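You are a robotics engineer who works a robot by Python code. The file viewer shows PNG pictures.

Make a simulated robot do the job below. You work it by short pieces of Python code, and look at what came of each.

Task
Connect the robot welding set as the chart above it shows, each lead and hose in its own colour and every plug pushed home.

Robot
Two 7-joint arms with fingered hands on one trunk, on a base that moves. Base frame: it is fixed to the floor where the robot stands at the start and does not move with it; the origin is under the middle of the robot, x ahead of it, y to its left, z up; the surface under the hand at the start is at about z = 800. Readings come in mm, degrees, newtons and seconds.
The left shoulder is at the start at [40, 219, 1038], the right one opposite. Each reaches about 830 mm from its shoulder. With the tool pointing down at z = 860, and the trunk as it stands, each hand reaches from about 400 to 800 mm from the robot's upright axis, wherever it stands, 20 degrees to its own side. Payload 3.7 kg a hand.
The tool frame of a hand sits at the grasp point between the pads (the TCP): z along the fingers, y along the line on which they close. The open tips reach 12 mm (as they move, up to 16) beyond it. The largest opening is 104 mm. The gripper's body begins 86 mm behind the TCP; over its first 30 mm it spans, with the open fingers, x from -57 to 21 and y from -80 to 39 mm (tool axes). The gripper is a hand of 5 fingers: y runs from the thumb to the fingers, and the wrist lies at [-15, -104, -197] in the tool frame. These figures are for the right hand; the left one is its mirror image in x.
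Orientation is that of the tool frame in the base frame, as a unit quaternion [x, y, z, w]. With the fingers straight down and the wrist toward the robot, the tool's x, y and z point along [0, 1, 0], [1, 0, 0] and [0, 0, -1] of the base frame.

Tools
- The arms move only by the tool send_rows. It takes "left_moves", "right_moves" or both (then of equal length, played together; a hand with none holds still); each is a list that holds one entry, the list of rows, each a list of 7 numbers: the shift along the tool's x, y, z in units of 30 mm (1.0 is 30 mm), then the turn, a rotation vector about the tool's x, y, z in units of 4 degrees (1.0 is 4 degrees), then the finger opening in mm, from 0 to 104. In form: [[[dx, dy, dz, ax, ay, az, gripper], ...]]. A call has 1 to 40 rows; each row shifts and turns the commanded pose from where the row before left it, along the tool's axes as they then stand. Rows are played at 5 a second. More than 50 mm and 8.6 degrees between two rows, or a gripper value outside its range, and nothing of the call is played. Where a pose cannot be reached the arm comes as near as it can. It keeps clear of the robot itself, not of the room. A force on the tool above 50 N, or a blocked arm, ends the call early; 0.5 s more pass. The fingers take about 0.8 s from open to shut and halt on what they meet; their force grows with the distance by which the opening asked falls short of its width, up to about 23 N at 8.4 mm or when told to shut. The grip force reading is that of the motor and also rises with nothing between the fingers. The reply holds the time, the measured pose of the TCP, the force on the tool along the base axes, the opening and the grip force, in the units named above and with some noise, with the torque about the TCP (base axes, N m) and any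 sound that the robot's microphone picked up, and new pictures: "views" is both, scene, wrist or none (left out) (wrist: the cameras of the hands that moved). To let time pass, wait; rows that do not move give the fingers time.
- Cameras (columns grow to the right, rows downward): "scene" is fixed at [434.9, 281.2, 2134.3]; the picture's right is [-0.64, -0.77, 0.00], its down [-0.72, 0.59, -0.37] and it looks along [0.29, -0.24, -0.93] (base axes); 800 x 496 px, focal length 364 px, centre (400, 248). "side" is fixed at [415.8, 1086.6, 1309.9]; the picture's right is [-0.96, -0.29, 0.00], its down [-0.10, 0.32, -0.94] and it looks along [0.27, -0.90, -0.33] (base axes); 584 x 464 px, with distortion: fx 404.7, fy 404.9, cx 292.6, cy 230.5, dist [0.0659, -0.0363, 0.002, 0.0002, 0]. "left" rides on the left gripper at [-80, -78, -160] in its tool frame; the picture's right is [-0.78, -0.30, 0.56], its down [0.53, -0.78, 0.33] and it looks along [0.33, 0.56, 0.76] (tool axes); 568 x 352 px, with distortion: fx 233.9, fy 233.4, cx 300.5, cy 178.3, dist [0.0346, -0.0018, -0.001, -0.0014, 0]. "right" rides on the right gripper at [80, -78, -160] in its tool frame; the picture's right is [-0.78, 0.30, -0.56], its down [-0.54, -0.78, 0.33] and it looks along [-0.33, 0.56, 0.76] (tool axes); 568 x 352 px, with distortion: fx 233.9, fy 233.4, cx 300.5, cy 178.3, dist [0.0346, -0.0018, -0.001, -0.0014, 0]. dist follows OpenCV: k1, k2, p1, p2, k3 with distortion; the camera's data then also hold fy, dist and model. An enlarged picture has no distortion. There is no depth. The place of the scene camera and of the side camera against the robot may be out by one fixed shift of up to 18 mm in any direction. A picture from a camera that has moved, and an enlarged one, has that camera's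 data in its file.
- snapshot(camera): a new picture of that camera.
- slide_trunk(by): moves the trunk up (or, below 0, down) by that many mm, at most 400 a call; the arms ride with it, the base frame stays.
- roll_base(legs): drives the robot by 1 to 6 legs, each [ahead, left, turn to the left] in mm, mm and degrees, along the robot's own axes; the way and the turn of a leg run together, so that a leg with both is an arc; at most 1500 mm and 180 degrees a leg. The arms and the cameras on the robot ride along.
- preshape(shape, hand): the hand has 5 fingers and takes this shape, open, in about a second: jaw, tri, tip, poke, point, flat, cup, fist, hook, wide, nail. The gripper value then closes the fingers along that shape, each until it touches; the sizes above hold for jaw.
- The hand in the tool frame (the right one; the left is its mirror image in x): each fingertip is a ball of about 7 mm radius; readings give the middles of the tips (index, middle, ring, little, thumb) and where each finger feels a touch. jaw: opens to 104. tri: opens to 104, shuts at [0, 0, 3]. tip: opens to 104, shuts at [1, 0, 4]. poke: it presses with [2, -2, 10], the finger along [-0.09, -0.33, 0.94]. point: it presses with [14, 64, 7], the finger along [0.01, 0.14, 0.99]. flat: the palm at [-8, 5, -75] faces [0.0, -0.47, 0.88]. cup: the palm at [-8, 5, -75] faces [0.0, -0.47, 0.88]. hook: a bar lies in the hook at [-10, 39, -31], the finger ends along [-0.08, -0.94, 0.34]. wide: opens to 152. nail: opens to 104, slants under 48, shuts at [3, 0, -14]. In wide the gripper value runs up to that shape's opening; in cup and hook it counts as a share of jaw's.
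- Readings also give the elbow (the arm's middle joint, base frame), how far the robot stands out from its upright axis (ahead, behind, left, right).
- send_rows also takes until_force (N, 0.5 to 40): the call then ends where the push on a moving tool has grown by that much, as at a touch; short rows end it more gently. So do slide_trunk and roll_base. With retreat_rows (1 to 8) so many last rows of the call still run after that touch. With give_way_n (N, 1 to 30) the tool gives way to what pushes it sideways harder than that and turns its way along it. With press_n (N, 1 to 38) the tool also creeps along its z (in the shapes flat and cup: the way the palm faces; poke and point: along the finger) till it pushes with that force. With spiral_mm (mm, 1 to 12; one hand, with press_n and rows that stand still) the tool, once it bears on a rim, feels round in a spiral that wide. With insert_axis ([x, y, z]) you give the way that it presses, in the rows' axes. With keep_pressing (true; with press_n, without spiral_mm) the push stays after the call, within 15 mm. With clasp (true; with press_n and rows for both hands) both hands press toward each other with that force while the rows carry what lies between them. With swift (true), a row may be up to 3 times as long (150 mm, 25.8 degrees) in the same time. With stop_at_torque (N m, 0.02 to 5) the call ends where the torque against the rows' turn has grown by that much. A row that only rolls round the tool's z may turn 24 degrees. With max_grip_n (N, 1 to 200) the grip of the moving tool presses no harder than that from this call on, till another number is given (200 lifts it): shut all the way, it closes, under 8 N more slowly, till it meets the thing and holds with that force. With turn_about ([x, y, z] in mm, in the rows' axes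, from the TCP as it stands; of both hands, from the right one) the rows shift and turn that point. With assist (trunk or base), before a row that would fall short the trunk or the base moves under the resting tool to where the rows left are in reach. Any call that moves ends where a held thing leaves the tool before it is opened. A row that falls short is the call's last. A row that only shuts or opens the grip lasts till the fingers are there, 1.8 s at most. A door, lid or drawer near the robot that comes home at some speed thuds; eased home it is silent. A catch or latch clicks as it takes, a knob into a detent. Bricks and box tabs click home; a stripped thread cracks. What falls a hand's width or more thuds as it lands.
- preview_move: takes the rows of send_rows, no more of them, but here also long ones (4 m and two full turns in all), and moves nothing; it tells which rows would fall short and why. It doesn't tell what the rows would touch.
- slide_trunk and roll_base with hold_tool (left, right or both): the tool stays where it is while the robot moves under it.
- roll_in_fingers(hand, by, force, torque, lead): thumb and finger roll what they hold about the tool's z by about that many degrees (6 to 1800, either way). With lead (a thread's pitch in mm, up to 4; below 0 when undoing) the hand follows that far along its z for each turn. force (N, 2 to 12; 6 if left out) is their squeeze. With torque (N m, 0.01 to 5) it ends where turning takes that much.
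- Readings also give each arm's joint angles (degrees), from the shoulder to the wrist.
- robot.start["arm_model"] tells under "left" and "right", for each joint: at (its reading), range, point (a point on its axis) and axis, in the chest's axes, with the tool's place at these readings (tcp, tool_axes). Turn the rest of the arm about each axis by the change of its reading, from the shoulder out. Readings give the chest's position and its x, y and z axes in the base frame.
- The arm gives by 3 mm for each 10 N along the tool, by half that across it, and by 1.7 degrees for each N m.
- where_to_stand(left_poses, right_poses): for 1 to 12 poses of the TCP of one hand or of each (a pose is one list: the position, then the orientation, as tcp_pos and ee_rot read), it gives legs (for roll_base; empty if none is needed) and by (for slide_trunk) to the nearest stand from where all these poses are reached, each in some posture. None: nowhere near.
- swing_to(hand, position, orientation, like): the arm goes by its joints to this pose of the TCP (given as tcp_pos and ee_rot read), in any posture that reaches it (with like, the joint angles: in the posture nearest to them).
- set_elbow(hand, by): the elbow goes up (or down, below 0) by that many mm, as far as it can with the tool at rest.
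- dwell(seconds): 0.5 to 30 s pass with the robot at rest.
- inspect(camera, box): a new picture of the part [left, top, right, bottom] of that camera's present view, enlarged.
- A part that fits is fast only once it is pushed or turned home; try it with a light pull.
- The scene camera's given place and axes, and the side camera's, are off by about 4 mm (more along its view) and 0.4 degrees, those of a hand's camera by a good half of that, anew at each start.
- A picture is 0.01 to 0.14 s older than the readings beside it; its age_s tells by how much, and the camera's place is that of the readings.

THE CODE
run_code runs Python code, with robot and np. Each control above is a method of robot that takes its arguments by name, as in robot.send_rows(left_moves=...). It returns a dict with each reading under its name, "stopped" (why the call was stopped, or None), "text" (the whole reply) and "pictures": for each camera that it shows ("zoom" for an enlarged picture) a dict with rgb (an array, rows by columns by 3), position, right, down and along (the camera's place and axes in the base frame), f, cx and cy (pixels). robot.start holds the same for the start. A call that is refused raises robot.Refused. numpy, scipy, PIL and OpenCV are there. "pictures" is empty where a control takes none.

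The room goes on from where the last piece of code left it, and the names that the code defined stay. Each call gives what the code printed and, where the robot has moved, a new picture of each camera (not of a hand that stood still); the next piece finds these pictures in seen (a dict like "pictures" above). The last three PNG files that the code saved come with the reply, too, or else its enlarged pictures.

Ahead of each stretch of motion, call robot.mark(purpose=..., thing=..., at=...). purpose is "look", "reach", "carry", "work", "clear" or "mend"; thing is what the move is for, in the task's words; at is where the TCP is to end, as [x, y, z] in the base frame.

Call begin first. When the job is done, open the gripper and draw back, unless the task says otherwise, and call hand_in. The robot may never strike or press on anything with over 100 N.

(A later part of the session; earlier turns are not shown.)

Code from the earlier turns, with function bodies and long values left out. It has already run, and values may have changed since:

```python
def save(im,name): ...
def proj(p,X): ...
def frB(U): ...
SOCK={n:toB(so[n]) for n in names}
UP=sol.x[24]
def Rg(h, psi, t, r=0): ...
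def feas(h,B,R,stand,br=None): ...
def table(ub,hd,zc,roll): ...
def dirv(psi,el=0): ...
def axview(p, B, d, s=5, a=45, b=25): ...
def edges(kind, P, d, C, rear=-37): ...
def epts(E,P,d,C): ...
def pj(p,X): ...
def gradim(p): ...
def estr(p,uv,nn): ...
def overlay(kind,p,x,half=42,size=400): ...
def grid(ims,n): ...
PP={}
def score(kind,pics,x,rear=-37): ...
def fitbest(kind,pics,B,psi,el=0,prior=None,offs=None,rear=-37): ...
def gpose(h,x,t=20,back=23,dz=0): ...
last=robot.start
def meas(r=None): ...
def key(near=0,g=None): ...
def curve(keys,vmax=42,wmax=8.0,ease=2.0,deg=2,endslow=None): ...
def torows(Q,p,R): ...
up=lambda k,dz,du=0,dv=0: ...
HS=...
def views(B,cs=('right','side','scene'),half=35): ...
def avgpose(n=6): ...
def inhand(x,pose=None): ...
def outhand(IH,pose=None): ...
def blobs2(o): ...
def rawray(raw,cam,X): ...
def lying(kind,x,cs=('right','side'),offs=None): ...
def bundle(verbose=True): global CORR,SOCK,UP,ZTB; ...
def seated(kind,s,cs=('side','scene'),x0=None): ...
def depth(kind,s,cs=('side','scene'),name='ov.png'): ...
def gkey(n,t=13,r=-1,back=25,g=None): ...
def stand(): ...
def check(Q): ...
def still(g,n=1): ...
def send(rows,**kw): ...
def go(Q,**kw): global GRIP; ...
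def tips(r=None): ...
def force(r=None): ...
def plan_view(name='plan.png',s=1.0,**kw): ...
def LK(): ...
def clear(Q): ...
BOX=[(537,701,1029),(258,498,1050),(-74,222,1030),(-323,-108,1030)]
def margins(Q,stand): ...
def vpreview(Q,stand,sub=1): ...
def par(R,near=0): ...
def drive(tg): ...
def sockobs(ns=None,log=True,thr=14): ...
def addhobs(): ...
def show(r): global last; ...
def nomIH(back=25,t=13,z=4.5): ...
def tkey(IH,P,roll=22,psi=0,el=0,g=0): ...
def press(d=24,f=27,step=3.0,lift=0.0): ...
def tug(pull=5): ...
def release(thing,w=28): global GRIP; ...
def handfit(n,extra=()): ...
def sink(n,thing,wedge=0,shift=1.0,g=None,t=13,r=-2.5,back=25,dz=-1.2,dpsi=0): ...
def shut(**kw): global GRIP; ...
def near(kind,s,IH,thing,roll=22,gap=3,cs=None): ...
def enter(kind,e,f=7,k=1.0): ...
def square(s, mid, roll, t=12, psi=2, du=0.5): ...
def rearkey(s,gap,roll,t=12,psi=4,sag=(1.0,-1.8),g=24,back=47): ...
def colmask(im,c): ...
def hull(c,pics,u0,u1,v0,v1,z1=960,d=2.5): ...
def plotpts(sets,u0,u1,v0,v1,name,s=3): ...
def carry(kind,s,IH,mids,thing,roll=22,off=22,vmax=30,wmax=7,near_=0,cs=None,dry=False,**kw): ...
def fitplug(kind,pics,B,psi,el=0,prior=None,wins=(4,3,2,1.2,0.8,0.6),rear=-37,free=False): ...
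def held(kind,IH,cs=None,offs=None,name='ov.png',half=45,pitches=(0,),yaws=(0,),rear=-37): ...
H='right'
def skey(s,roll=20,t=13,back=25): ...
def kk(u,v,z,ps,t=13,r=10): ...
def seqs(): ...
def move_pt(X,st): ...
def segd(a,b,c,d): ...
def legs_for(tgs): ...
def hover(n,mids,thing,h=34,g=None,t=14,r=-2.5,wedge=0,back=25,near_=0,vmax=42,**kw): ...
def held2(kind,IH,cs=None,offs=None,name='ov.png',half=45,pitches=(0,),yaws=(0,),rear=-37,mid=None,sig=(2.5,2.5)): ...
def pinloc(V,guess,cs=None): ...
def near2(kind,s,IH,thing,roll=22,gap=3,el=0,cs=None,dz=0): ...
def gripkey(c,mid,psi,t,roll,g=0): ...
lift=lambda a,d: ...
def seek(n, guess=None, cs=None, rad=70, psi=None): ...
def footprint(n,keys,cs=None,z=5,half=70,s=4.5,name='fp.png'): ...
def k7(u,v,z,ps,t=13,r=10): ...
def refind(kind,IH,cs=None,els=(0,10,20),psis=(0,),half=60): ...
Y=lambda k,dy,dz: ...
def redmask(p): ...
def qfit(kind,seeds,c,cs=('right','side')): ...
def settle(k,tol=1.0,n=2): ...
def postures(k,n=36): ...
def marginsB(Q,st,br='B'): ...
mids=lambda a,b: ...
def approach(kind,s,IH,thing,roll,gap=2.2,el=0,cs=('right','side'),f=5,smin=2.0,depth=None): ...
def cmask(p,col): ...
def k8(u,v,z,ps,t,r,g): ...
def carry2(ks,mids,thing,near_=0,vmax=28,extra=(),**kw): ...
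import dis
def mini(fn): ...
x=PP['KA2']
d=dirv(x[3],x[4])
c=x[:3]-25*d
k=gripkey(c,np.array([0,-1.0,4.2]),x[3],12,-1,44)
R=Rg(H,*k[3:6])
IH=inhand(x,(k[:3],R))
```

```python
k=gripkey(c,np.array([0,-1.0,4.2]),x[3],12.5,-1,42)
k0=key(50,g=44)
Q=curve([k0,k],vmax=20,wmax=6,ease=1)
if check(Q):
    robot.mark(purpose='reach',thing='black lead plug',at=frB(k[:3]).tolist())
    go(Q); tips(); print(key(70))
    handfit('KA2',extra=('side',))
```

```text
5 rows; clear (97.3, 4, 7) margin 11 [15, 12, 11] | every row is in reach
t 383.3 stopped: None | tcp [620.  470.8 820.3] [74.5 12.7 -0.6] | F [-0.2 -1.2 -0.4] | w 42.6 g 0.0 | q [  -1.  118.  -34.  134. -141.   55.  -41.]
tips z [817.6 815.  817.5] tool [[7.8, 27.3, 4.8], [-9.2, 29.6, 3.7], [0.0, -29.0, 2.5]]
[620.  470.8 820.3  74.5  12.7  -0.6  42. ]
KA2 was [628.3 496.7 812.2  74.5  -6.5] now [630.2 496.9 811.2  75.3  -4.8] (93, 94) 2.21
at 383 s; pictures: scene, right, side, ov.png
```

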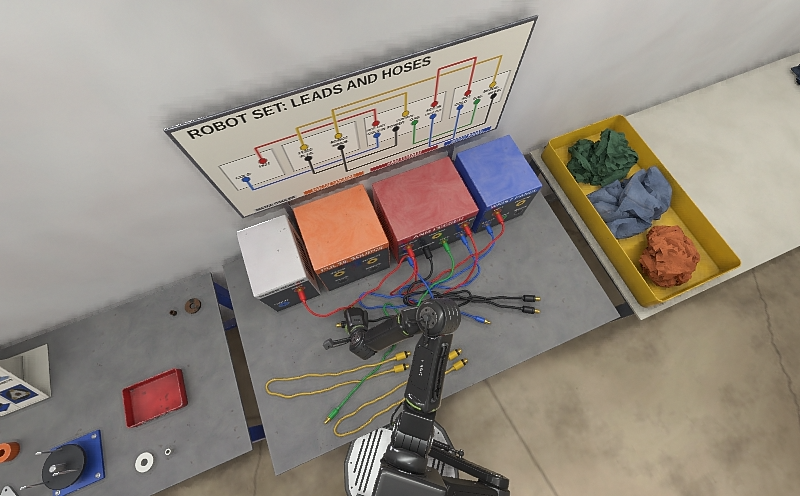

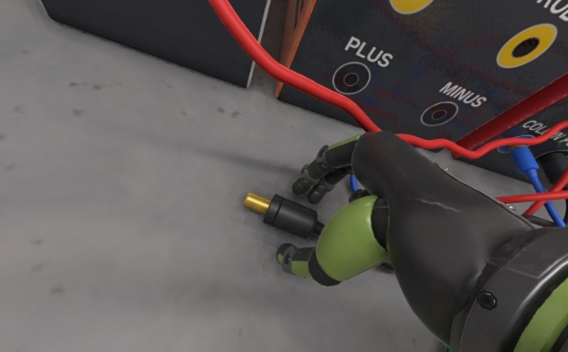

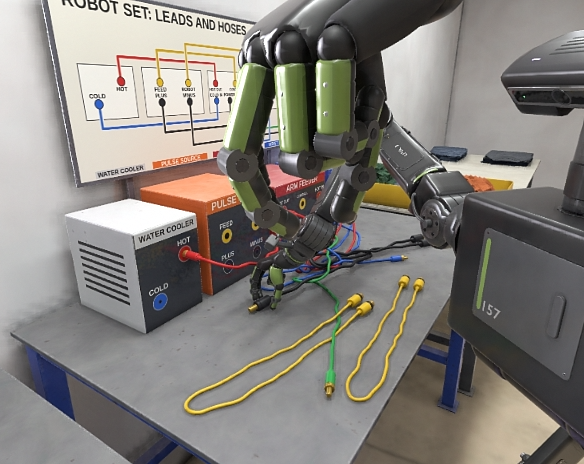

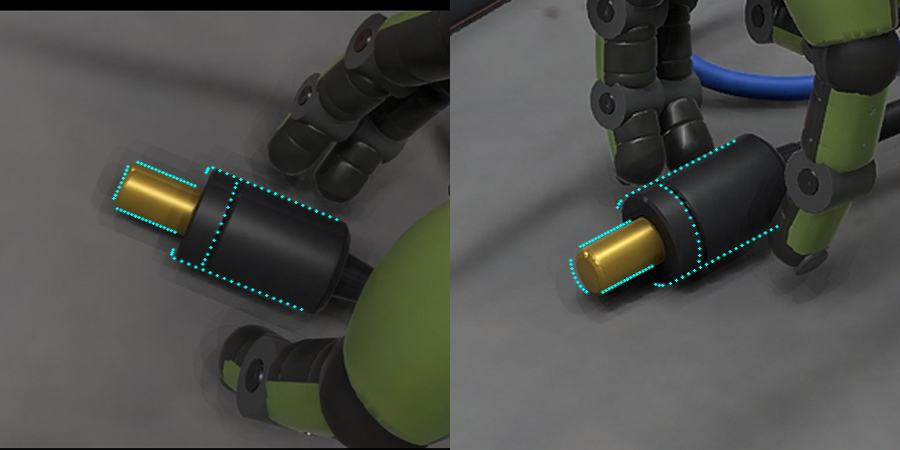

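```python
x=PP['KA2'].copy(); x[2]=811.7; x[0]-=0.5; d=dirv(x[3],x[4]); c=x[:3]-24*d
k=gripkey(c,np.array([0,-0.5,4.0]),x[3],13,-1,38); print(k)
robot.mark(purpose='reach',thing='black lead plug',at=frB(k[:3]).tolist())
kb=k.copy(); kb[:3]+=np.array([0.8,0.3,-0.4])
go([kb,kb]); print(key(70)); tips()
e_=k[:3]-meas()[0]
kc=key(70,g=0)
if np.abs(e_).max()>1.0: kc[:3]+=e_
go([kc]*4,max_grip_n=15); tips(); print(last['text'][-900:])
IH=inhand(x)
xh,IH,V=held2('K',IH,cs=('right','side'),offs=[(0,0,0)],pitches=(0,5,-5))[:3]
```

```text
[623.8 472.8 817.6  75.3  13.   -1.   38. ]
t 384.1 stopped: None | tcp [624.1 473.1 817. ] [75.  12.6 -1.2] | F [ 0.5  0.3 -0.2] | w 39.5 g 0.1 | q [  -2.  117.  -33.  133. -142.   56.  -42.]
[624.1 473.1 817.   75.   12.6  -1.2  38. ]
tips z [814.9 811.6 813.6] tool [[9.1, 25.5, 4.7], [-9.1, 25.8, 4.0], [-0.6, -26.5, 2.8]]
t 386.6 stopped: None | tcp [624.4 473.7 817.1] [74.9 12.6 -1.2] | F [-1.  -1.  -0.2] | w 16.6 g 14.7 | q [  -2.  117.  -33.  133. -142.   56.  -42.]
   > right_mean force: [-0.58, -0.16, 0.02]
   > right_touch: [[9.1, 9.3, 4.4], [-8.6, 9.6, 3.4], -, -, [0.4, -15.3, 3.4]]
tips z [815.7 811.6 814. ] tool [[9.1, 14.2, 3.8], [-8.0, 13.0, 4.1], [-0.2, -19.3, 2.7]]
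09.8, 1284.2]
right_tcp_pos: [732.4, 279.1, 817.1]
right_ee_rot: [0.866, 0.487, 0.101, -0.045]
right_contact_force: [-1.2, -0.7, -0.2]
right_mean force: [-0.58, -0.16, 0.02]
right_ft_torque: [0.02, -0.06, -0.03]
right_gripper_width: 16.6
right_grasp_force: 14.7
right_shape: tri
right_fingertips: [[9.1, 14.2, 3.8], [-8.0, 13.0, 4.1], [-25.0, -4.8, -64.6], [-36.5, -7.3, -69.9], [-0.2, -19.3, 2.7]]
right_touch: [[9.1, 9.3, 4.4], [-8.6, 9.6, 3.4], -, -, [0.4, -15.3, 3.4]]
right_joint angles: [-1.9, 116.7, -32.9, 132.6, -142.1, 55.7, -42.0]
right_elbow: [516.2, 92.3, 1204.9]
right joints allow a turn about the tool's z of: [290.0, -170.0]
trunk travel left (down, up): [-311.0, 161.0]
robot x, y, heading: [183.0, 479.7, 33.7]
stands out: [513.0, 395.0, 441.0, 584.0]
chest position: [181.9, 478.5, 1071.8]
chest axes: [[0.8297, 0.5583, -0.0003], [-0.5583, 0.8297, 0.0011], [0.0009, -0.0008, 1.0]]
held [630.4 496.1 810.7  74.3  -7.3] (173, 180) 2.13 hand off [ 0.2  0.7 -0.5] in hand [21.2 -0.1 11.3] pitch 20.0 yaw 0.4 mid [ 0.  -0.3  3.6]
at 387 s; pictures: scene, right, side, ov.png
```

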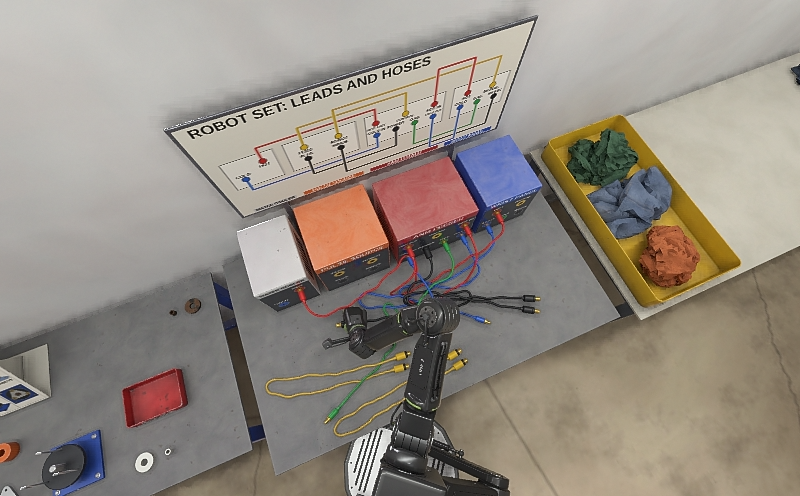

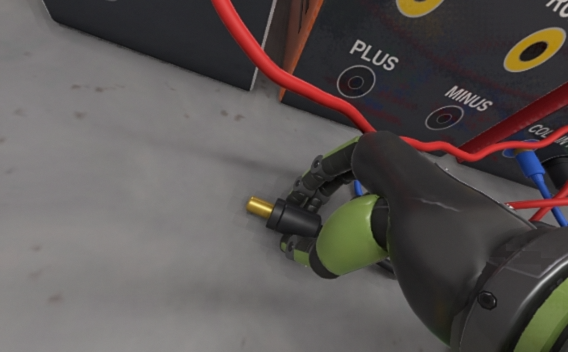

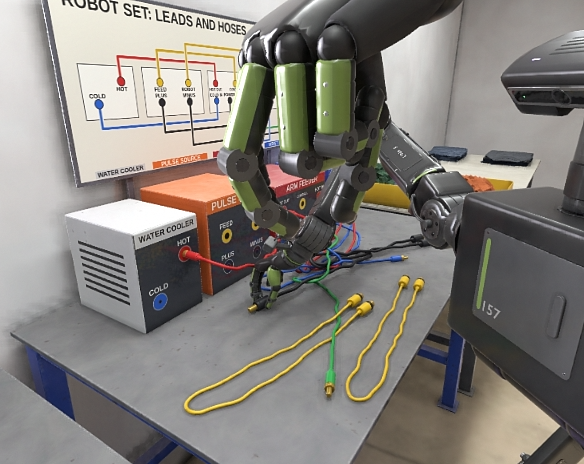

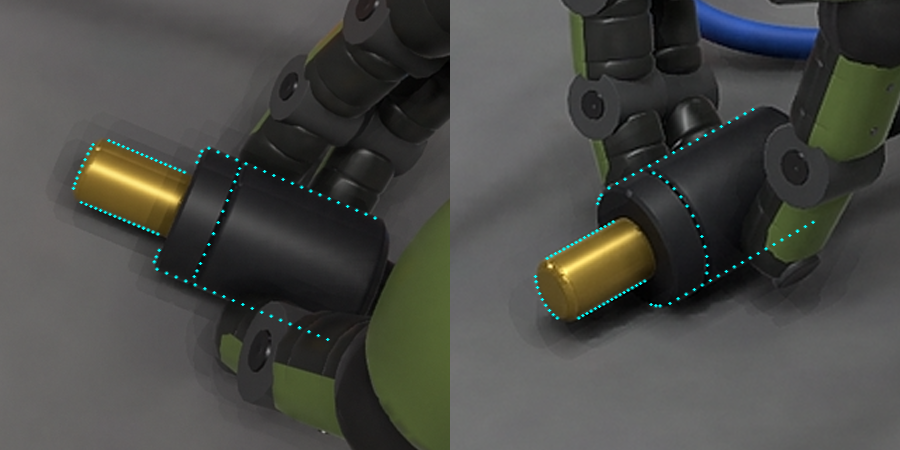

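```python
ks=tkey(IH,SOCK['PLUS']-np.array([20+12,0,0]),roll=24)
m1=k8(632,474,838,66,14,3,0); m2=k8(668,456,850,25,18,16,0)
r=carry2(ks,[m1,m2],'black lead plug to PLUS',near_=70,vmax=22)
xh,IH,V=held2('K',IH,cs=('right','side'),offs=[(0,0,0)],pitches=(0,8,-8))[:3]
print(xh[:3]+20*dirv(xh[3],xh[4])-SOCK['PLUS'])
print([l for l in last['text'].split('\n') if 'touch' in l])
```

```text
14 rows; clear (18.9, 13, 0) margin 12 [12, 15, 19, 23, 28, 32, 37] | every row is in reach
path clearance (18.9, 13, 0) aim [709.5 435.6 862.5   0.4  20.1  24.    0. ]
t 389.9 stopped: None | tcp [709.3 437.  861.4] [ 0.6 20.2 24.1] | F [-1.1 -0.7 -1.4] | w 16.6 g 15.1 | q [ -2. 111. -17. 107. -96.  73. -12.]
   > right_touch: [[7.6, 8.7, 2.2], [-8.9, 11.9, 4.2], -, -, [-5.8, -14.4, 2.7]]
tips z [855.8 848.2 865.2] tool [[9.2, 11.9, 4.3], [-8.1, 16.2, 4.7], [-6.0, -19.0, 2.4]]
held [731.2 441.9 864.6   6.8   8.5] (77, 107) 1.53 hand off [-0.7 -0.3 -0.4] in hand [20.9 -5.5  6.5] pitch 14.9 yaw -9.0 mid [ 0.  -2.1  1. ]
[-14.4   6.9   8.1]
['right_touch: [[7.6, 8.7, 2.2], [-8.9, 11.9, 4.2], -, -, [-5.8, -14.4, 2.7]]']
at 390 s; pictures: scene, right, side, ov.png
```

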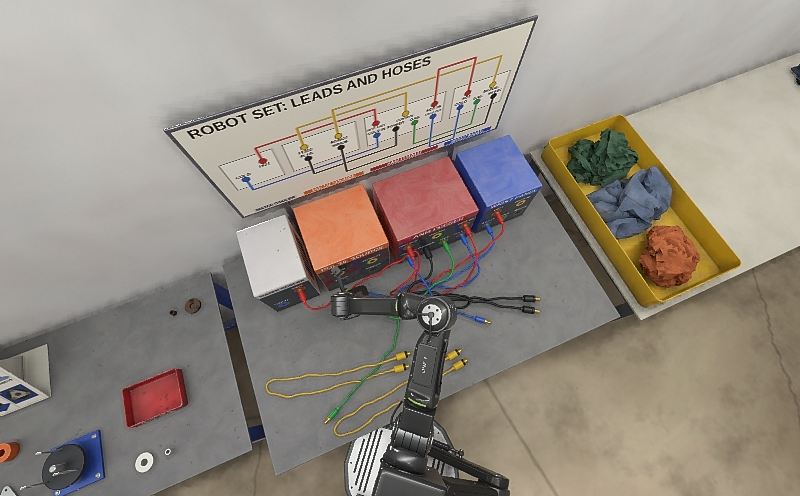

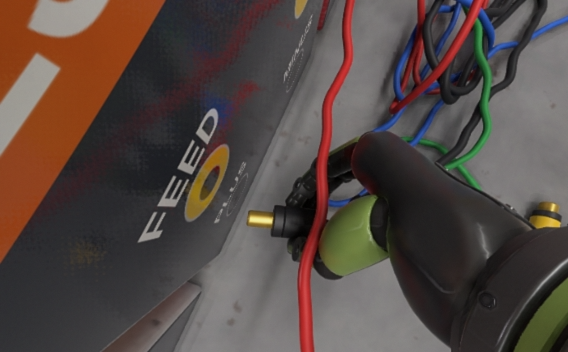

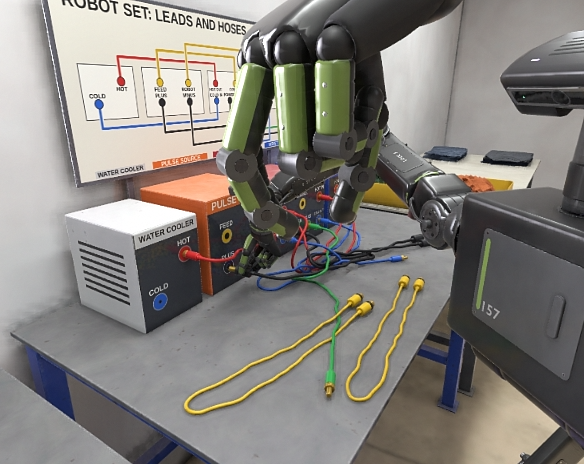

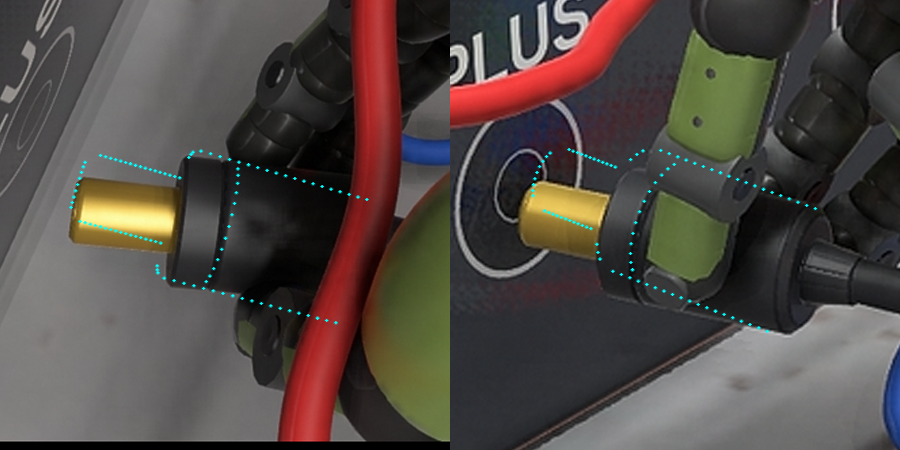

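```python
mini(qfit); mini(refind)
c0=xh[:3]
seeds=[(c0+np.array([0,dv,dz]),ps,el) for (dv,dz) in ((0,0),(1,-3)) for ps in (12,20) for el in (2,-6)]
res=qfit('K',seeds,c0+np.array([5,0,0])); print(res[:2] if len(res)>2 else res)
tips()
```

```text
## qfit 
 views c, cs 40 ('cs', 'half') call3 ->V None ->best 
 seeds get_iter for_iter unpack_seq ->P, ps ->el 
 fitplug kind list V .values|self call0 call1 P, ps el True (4, 2.5, 1.2, 0.7) ('free', 'wins') call7 unpack_seq ->x, q score kind list V .values|self call0 call1 x -37 call4 ->s_ 
 best jif_none s_, best 2 [] compare_opbool(>) jif_true jump_backw x, q round float s_ call1 2 call2 btuple3 ->best jump_backw 
 end_for pop_top 
 best 0 [] best 2 [] V btuple3 return_val
## refind 
 cs copy to_bool jif_true pop_top H 'side' btuple2 ->cs outhand IH call1 ->xp views xp None 3 binary_sli cs, half ('cs', 'half') call3 ->V pinloc V, xp None 3 binary_sli 8 dirv xp 3 [] xp 4 [] call2 * + call2 ->pc None ->best 
 els get_iter for_iter ->el 
 psis get_iter for_iter ->ps 
 dirv xp 3 [] ps + el call2 ->d, pc kind 'K' compare_opbool(==) jif_false 10 jump_forwa kind 'Y' compare_opbool(==) jif_false 6 jump_forwa 0 d * - ->P fitplug kind list V .values|self call0 call1 P, xp 3 [] ps + el True ('free',) call6 unpack_seq ->x, q score kind list V .values|self call0 call1 x -37 call4 ->s_ 
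 best jif_none s_ best 1 [] compare_opbool(>) jif_true jump_backw x s_ btuple2 ->best jump_backw 
 end_for pop_top jump_backw 
 end_for pop_top 
 held2 kind inhand best 0 [] call1 cs (0, 0, 0) blist1 (6, 6) (0, -4, 4) ('cs', 'offs', 'sig', 'pitches call6 return_val
(array([731.9, 444.2, 860.5,  16.5,   4.2]), 1.96)
tips z [855.8 848.2 865.2] tool [[9.2, 11.9, 4.3], [-8.1, 16.2, 4.7], [-6.0, -19.0, 2.4]]
at 390 s; pictures: 1494_zoom.png, 1495_zoom.png
```

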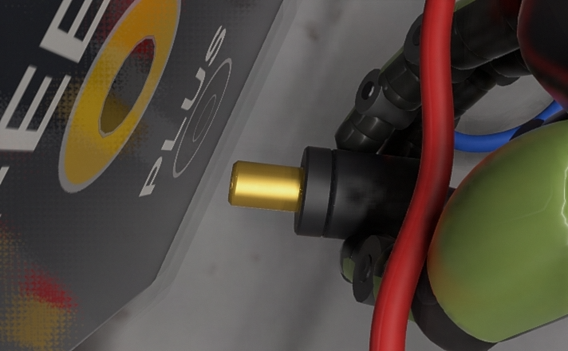

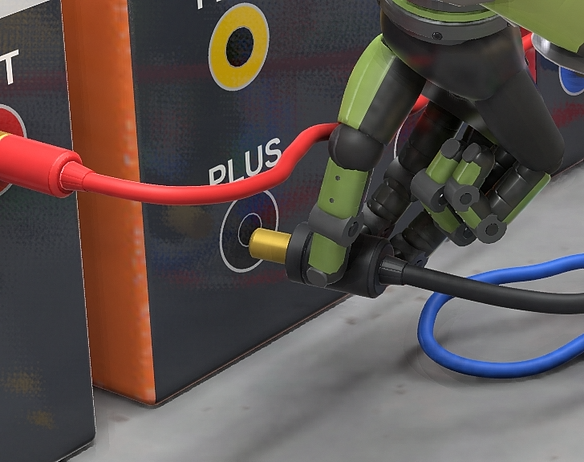

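```python
xh,s_,V=res
save(grid([overlay('K',V[c_],xh,half=42,size=450) for c_ in V],2),'ov.png')
IH=inhand(xh); print(IH)
for roll in (10,15,20,24,30):
    kh=tkey(IH,SOCK['PLUS'],roll=roll); print(roll,kh,clear([kh]),margins([kh],stand()), clear([up(kh,0,-8)]))
```

```text
(array([20. , -5.9, 11.2]), array([ 0.9, -0.3,  0.4]))
10 [741.7 437.5 862.2 -16.5  19.9  10.    0. ] (-7.1, 0, 0) [24] (-7.1, 0, 0)
15 [741.7 437.2 862.2 -16.8  18.4  15.    0. ] (-3.9, 0, 0) [28] (-3.9, 0, 0)
20 [741.7 437.  862.2 -17.3  16.8  20.    0. ] (-2.5, 0, 0) [31] (-2.5, 0, 0)
24 [741.7 436.8 862.1 -17.8  15.4  24.    0. ] (-2.7, 0, 0) [35] (-2.7, 0, 0)
30 [741.7 436.5 862.1 -18.8  13.2  30.    0. ] (-5.0, 0, 0) [35] (-5.0, 0, 0)
at 390 s; pictures: ov.png
```

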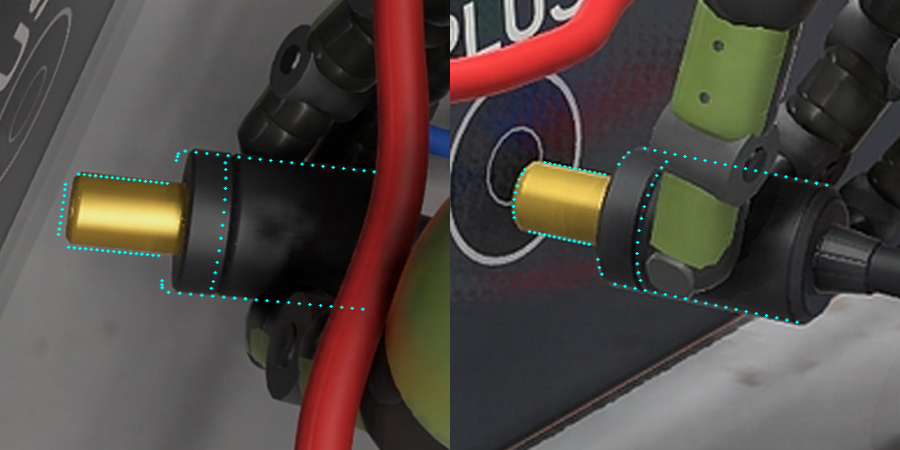

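```python
xh,IH,e=approach('K','PLUS',IH,'black lead plug into PLUS',roll=20,gap=2.5,el=2.0,smin=1.5)
print(xh,e,IH); print(key(0)); print([l for l in last['text'].split('\n') if 'touch' in l])
```

```text
aim [719.2 437.  860.6 -16.5  19.   20.    0. ] home clearance (-3.0, 0, 0)
t 391.5 stopped: None | tcp [720.6 437.3 861.6] [-15.8  19.3  20.1] | F [-2.4 -1.  -1.3] | w 16.1 g 15.2 | q [-23. 114.   2.  98. -89.  80.   1.]
   > right_touch: [[7.0, 8.0, 2.8], [-8.4, 12.2, 4.2], -, -, [-6.2, -13.4, 2.7]]
near [743.8 441.4 858.9   4.6   1.6] 1.7 tip [-1.5  5.7  0. ]
t 393.0 stopped: None | tcp [720.8 430.3 863. ] [-15.8  19.2  20.3] | F [-1.1 -0.  -1.4] | w 16.1 g 15.6 | q [-21. 113.  -0.  99. -90.  80.   0.]
   > right_touch: [[6.8, 9.1, 3.4], [-9.2, 12.3, 4.6], -, -, [-6.0, -14.2, 2.7]]
left over [-0.2  1.3 -1.4]
t 394.8 stopped: stopped in row 6 (right hand): the force on the tool changed by as much as was asked; the commanded pose now lies on the row's line, as far along as the tool got | tcp [724.4 431.5 860.9] [-15.7  19.1  19.7] | F [-2.1  0.7 -1.4] | w 16.2 g 14.5 | q [-22. 114.   1.  97. -89.  80.  -1.]
   > right_touch: [[6.3, 8.0, 2.9], [-8.7, 13.4, 3.9], -, -, [-7.1, -12.0, 3.5]]
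tips z [856.5 848.5 862.5] tool [[8.5, 12.4, 3.2], [-6.8, 16.8, 5.2], [-9.2, -18.4, 2.0]]
in [746.6 436.5 859.    7.7   3. ] 1.9 tip [1.1 1.9 0.6]
[746.6 436.5 859.    7.7   3. ] [1.1 1.9 0.6] (array([17.1, -9.6, 11.7]), array([ 0.8, -0.4,  0.4]))
[724.4 431.5 860.9 -15.7  19.1  19.7   0. ]
['right_touch: [[6.3, 8.0, 2.9], [-8.7, 13.4, 3.9], -, -, [-7.1, -12.0, 3.5]]']
at 395 s; pictures: scene, right, side, ov.png
```

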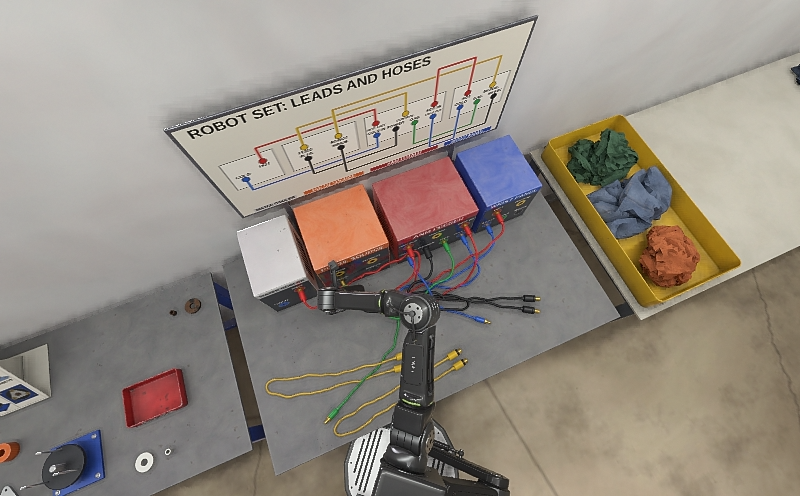

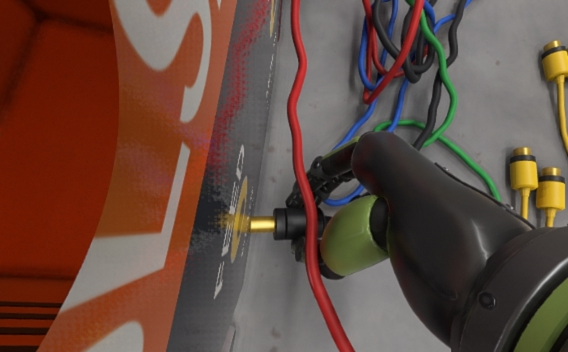

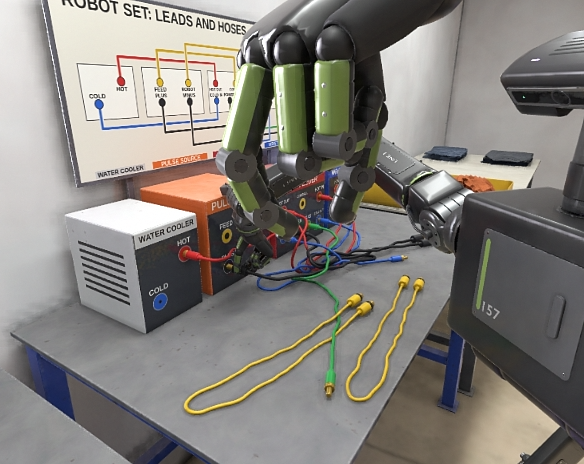

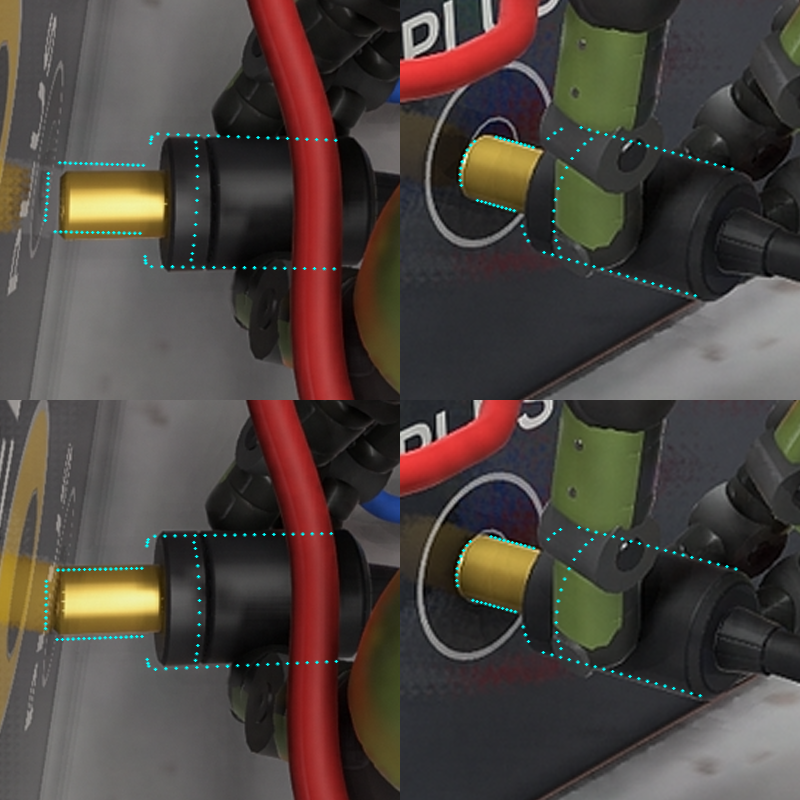

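```python
S=SOCK['PLUS']
V=views(S+np.array([-8,0,0]),cs=('right','side','scene'),half=30)
import cv2
ims=[]
for c_,p in V.items():
    im=p['rgb'].copy(); sc_=2 if im.shape[1]<700 else 1
    im=cv2.resize(im,None,fx=sc_,fy=sc_,interpolation=cv2.INTER_CUBIC)
    for rad,col in ((6.5,(0,255,255)),(18.3,(255,0,255))):
        a=np.radians(np.arange(0,360,10)); P_=np.c_[np.full(len(a),S[0]),S[1]+rad*np.cos(a),S[2]+rad*np.sin(a)]
        for X in P_:
            uv=proj(p,frB(X))[:2]; cv2.circle(im,(int(round(uv[0]*sc_+ (sc_-1)/2)),int(round(uv[1]*sc_+(sc_-1)/2))),1,col,-1)
    h,w=im.shape[:2]; m=min(h,w); im=im[(h-m)//2:(h+m)//2,(w-m)//2:(w+m)//2]
    ims.append(cv2.resize(im,(640,640),interpolation=cv2.INTER_AREA))
save(np.hstack(ims),'ov.png'); print(S)
```

```text
Traceback (most recent call last):
  File "code218", line 11, in <module>
    uv=proj(p,frB(X))[:2]; cv2.circle(im,(int(round(uv[0]*sc_+ (sc_-1)/2)),int(round(uv[1]*sc_+(sc_-1)/2))),1,col,-1)
                                              ~~~~~^^^^^^^^^^^^^^^^^^^^^^
TypeError: type numpy.ndarray doesn't define __round__ method
at 395 s; pictures: 1507_zoom.png, 1508_zoom.png, 1509_zoom.png
```

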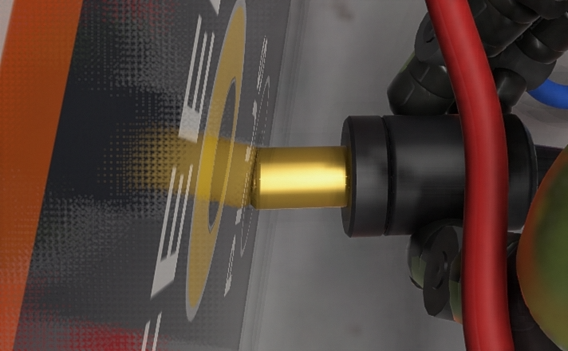

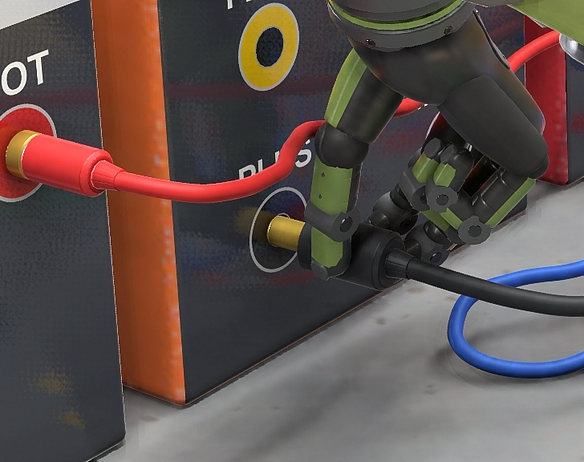

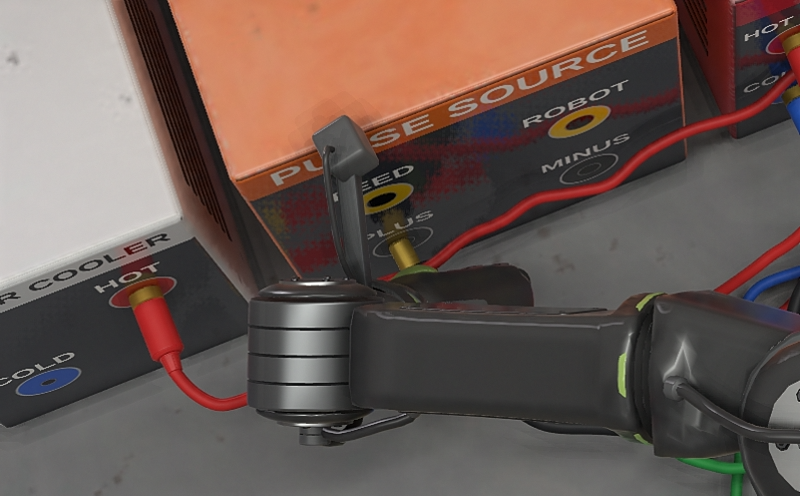

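```python
k0=key(0,g=0)
robot.mark(purpose='work',thing='black lead plug into PLUS',at=frB(up(k0,0,19,0)[:3]).tolist())
a=up(k0,0,-1.5,-2.6)
go([up(k0,0,-1.5,-1),a,a]); 
go([up(a,0,d_,dv) for d_,dv in ((2,0),(4,0),(6,0.5),(8,1.5),(10,2.5),(12,3.2))],until_force=7); tips()
xp=outhand(IH)
xh,s_,V=qfit('K',[(xp[:3]+np.array([du,0,0]),ps,2) for du in (0,-3) for ps in (3,9)],S+np.array([-15,0,0]))
print(xh,s_,'tip',xh[:3]+20*dirv(xh[3],xh[4])-S)
save(grid([overlay('K',V[c_],xh,half=42,size=450) for c_ in V],2),'ov.png')
```

```text
t 395.4 stopped: None | tcp [724.5 429.1 861. ] [-15.5  19.3  19.8] | F [-1.6 -0.3 -1.4] | w 16.2 g 15.1 | q [-22. 114.   0.  98. -90.  80.  -1.]
   > right_touch: [[7.3, 7.0, 3.4], [-8.8, 12.5, 3.8], -, -, [-7.4, -12.8, 2.9]]
t 397.4 stopped: stopped in row 6 (right hand): the force on the tool changed by as much as was asked; the commanded pose now lies on the row's line, as far along as the tool got | tcp [729.9 429.2 859.8] [-16.2  18.8  19.3] | F [-4.6 -0.6 -0.8] | w 16.2 g 14.7 | q [-24. 114.   2.  96. -89.  80.  -2.]
   > right_touch: [[6.7, 8.4, 3.1], [-8.9, 12.4, 3.7], -, -, [-6.9, -12.4, 3.0]]
tips z [855.4 847.5 861.4] tool [[8.5, 12.4, 3.2], [-6.8, 16.8, 5.2], [-8.3, -17.4, 1.8]]
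[749.4 433.6 857.9   6.1   2.4] 2.06 tip [ 4.1 -1.6 -0.8]
at 397 s; pictures: scene, right, side, ov.png
```

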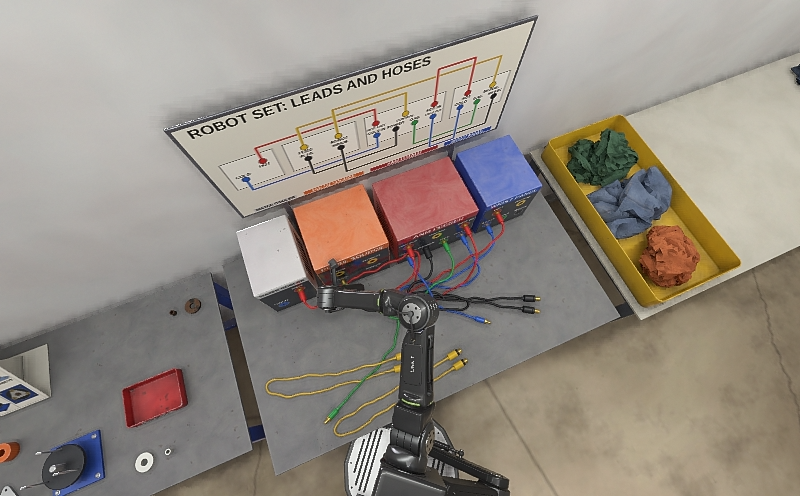

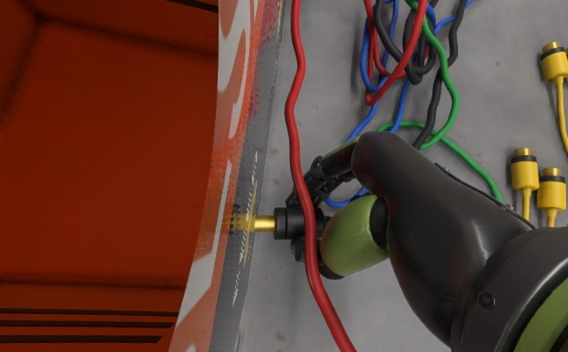

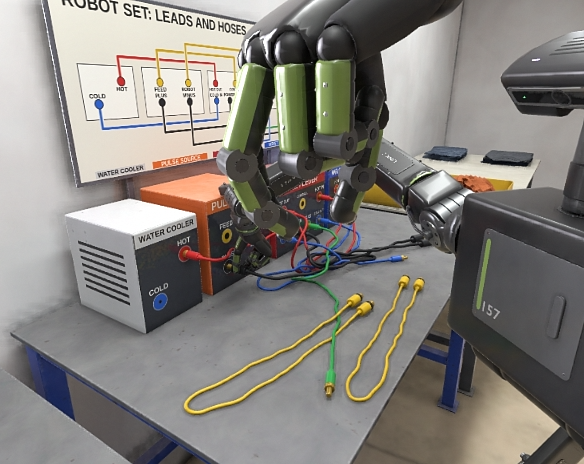

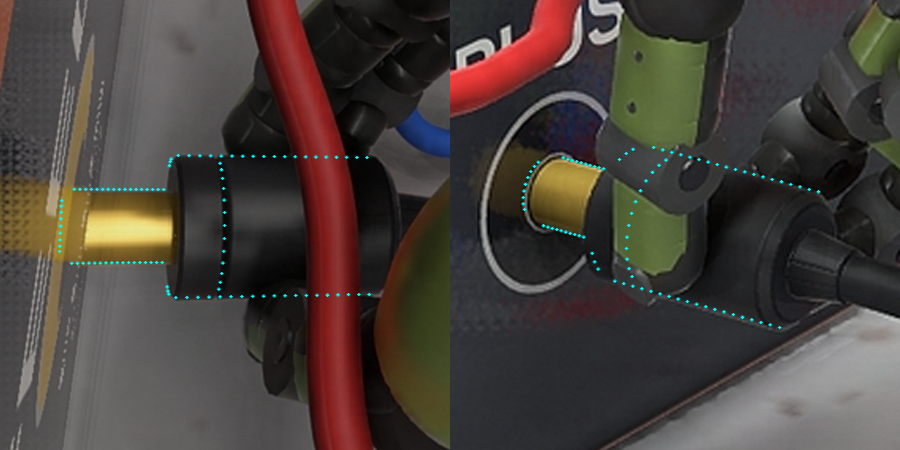

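```python
k0=key(0,g=0); print(k0,clear([k0]))
def tw(k,du=0,dv=0,dz=0,dps=0,dt=0,dr=0):
    return k+np.array([du,dv,dz,dps,dt,dr,0.])
Q=[tw(k0,0.5,2.2,0.8,0,1),tw(k0,2,4,1.5,0,2),tw(k0,4.5,4.3,1.7,0,3),tw(k0,7,4.3,1.7,0,4),tw(k0,10,4.3,1.7,0,5)]
print([clear([q])[0] for q in Q], clear([tw(k0,16,4.3,1.7,0,5)]))
go(Q,until_force=9); tips()
IH=inhand(xh); xp=outhand(IH)
xh,s_,V=qfit('K',[(np.array([u_,S[1],S[2]]),ps,1) for u_ in (750,754,758) for ps in (0,)],S+np.array([-15,0,0]))
print(xh,s_,'tip',xh[:3]+20*dirv(xh[3],xh[4])-S)
save(grid([overlay('K',V[c_],xh,half=42,size=450) for c_ in V],2),'ov.png')
```

```text
[729.9 429.2 859.8 -16.2  18.8  19.3   0. ] (-3.4, 0, 0)
[-1.4, 0.3, 1.1, 1.6, 1.8] (-0.4, 0, 0)
t 399.1 stopped: stopped in row 5 (right hand): the force on the tool changed by as much as was asked; the commanded pose now lies on the row's line, as far along as the tool got | tcp [732.  430.9 859.6] [-16.2  22.4  19.2] | F [-4.7 -1.7 -0.4] | w 16.2 g 14.7 | q [-26. 116.   2.  97. -91.  79.   3.]
   > right_touch: [[7.9, 8.7, 3.2], [-8.7, 14.4, 4.1], -, -, [-6.8, -12.2, 2.9]]
tips z [855.5 846.8 860.5] tool [[8.7, 12.2, 3.7], [-7.0, 18.0, 5.0], [-8.3, -16.8, 1.8]]
[758.3 435.  858.2  -1.9  -1.6] 1.93 tip [13.  -3.  -1.9]
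at 399 s; pictures: scene, right, side, ov.png
```

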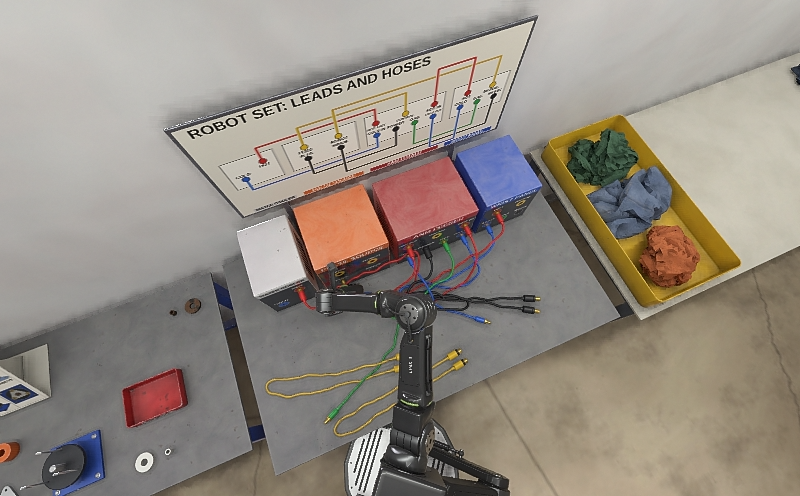

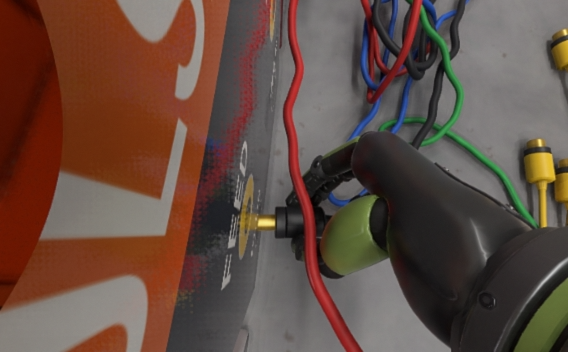

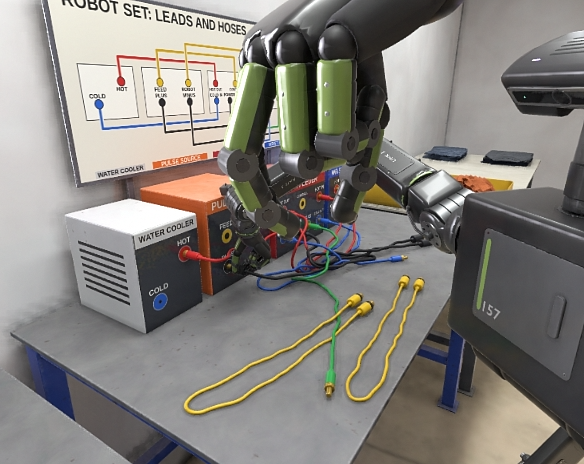

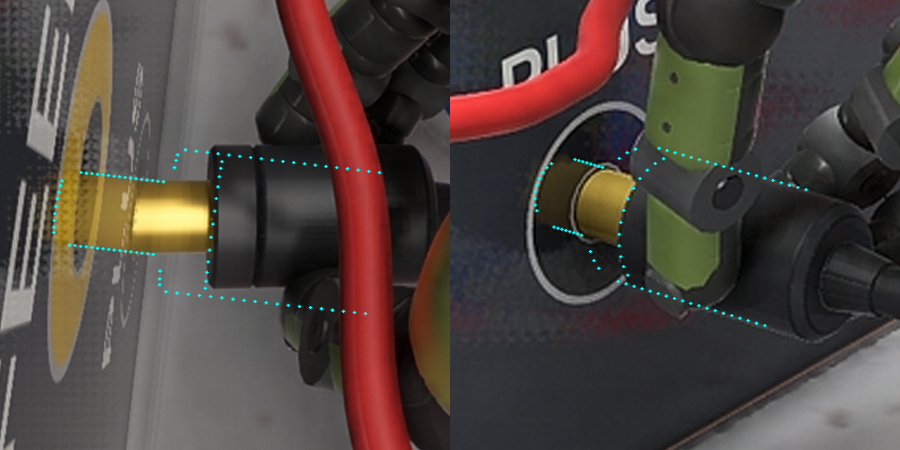

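```python
k0=key(0,g=0)
go([tw(k0,0.5,2.5,0.8,-1,0.5),tw(k0,1,5,1.5,-2,1),tw(k0,1,5.5,1.5,-2,1)],max_grip_n=200); tips()
k0=key(0,g=0); print(k0)
Q=[tw(k0,d_,0.8,0.5,0,min(1.5,d_/6)) for d_ in np.arange(3,25,3.)]
print([clear([q])[0] for q in Q])
go(Q,until_force=27); tips()
depth('K','PLUS',cs=('side','scene'))
```

```text
t 399.8 stopped: None | tcp [730.8 432.4 861.8] [-18.3  23.2  18.8] | F [-6.7 -6.9 -2.3] | w 14.0 g 23.1 | q [-28. 117.   3.  97. -90.  79.   6.]
   > right_touch: [[8.3, 8.7, 3.2], [-7.1, 14.7, 4.4], -, -, [-6.4, -11.2, 1.6]]
tips z [857.9 848.8 861.5] tool [[8.7, 12.2, 3.7], [-5.6, 18.7, 5.6], [-9.5, -14.2, 1.5]]
[730.8 432.4 861.8 -18.3  23.2  18.8   0. ]
[4.9, 4.1, 3.4, 1.9, 0.8, 0.1, -0.3, -0.3]
t 401.9 stopped: None | tcp [746.1 433.7 862.1] [-19.1  24.   18.7] | F [-24.7  -7.4   0.2] | w 13.8 g 23.2 | q [-33. 118.   6.  92. -88.  78.   4.]
   > right_touch: [[7.6, 9.4, 3.2], [-7.9, 15.0, 5.2], -, -, [-13.7, -7.1, -0.4]]
tips z [858.3 848.6 860.6] tool [[8.7, 12.2, 3.7], [-6.5, 18.9, 5.7], [-15.3, -12.0, -0.6]]
PLUS gap 6.8 score 1.77
at 402 s; pictures: scene, right, left, side, ov.png
```

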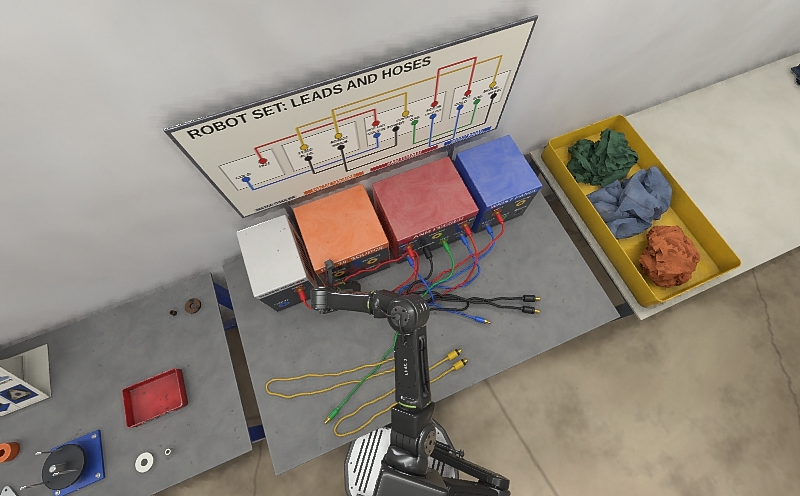

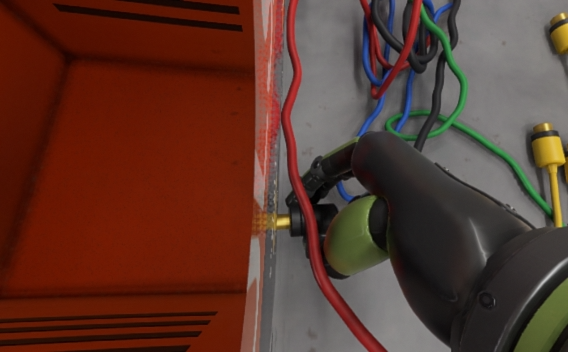

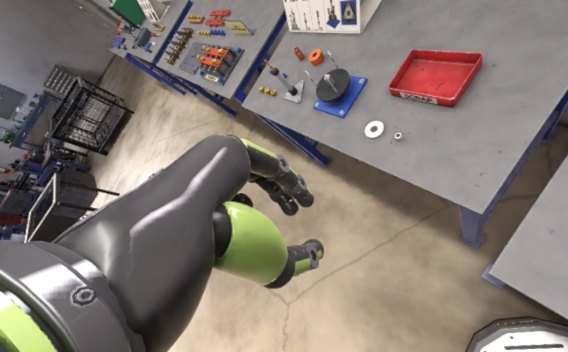

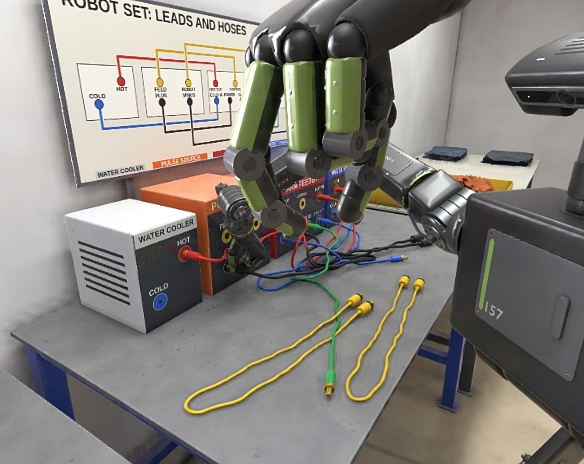

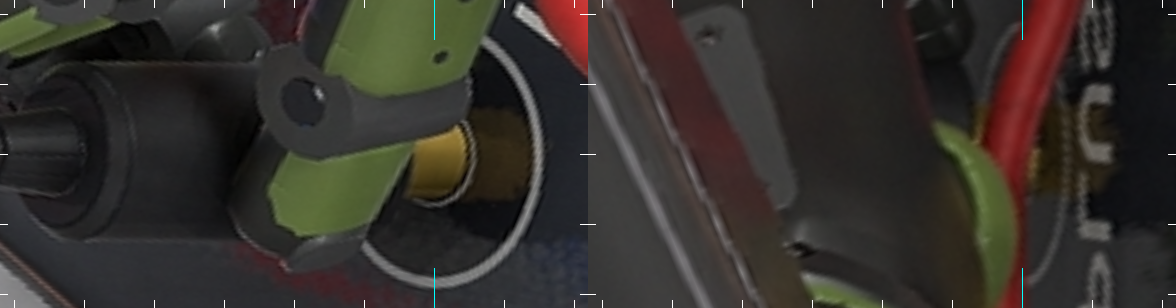

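```python
V=views(S+np.array([-18,0,0]),cs=('right','side'),half=36)
print(stand())
for u_ in (748,751,754,757):
    for ps in (0,5):
        x_,q_=fitplug('K',list(V.values()),np.array([u_,S[1]-1,S[2]]),ps,0,free=True,wins=(2,1.2,0.7)); print(u_,ps,x_,round(float(score('K',list(V.values()),x_)),2))
```

```text
(np.float64(36.59808743821044), np.float64(510.37122763324453), np.float64(50.027330971294134), np.float64(1071.1))
748 0 [747.9 435.4 858.8  -3.1  -3.2] 1.74
748 5 [746.8 436.8 859.7   3.9   1.1] 1.45
751 0 [752.2 434.3 858.3   0.2  -0.6] 1.73
751 5 [751.7 437.3 860.   10.6   5.3] 1.62
754 0 [754.4 435.  858.6  -0.2  -0.9] 1.72
754 5 [755.4 435.7 859.    4.5   1.8] 1.47
757 0 [758.5 435.7 858.9  -2.1  -2.3] 1.68
757 5 [757.6 435.1 858.6   4.2   1.5] 1.66
at 402 s; pictures: 1527_zoom.png, 1528_zoom.png
```

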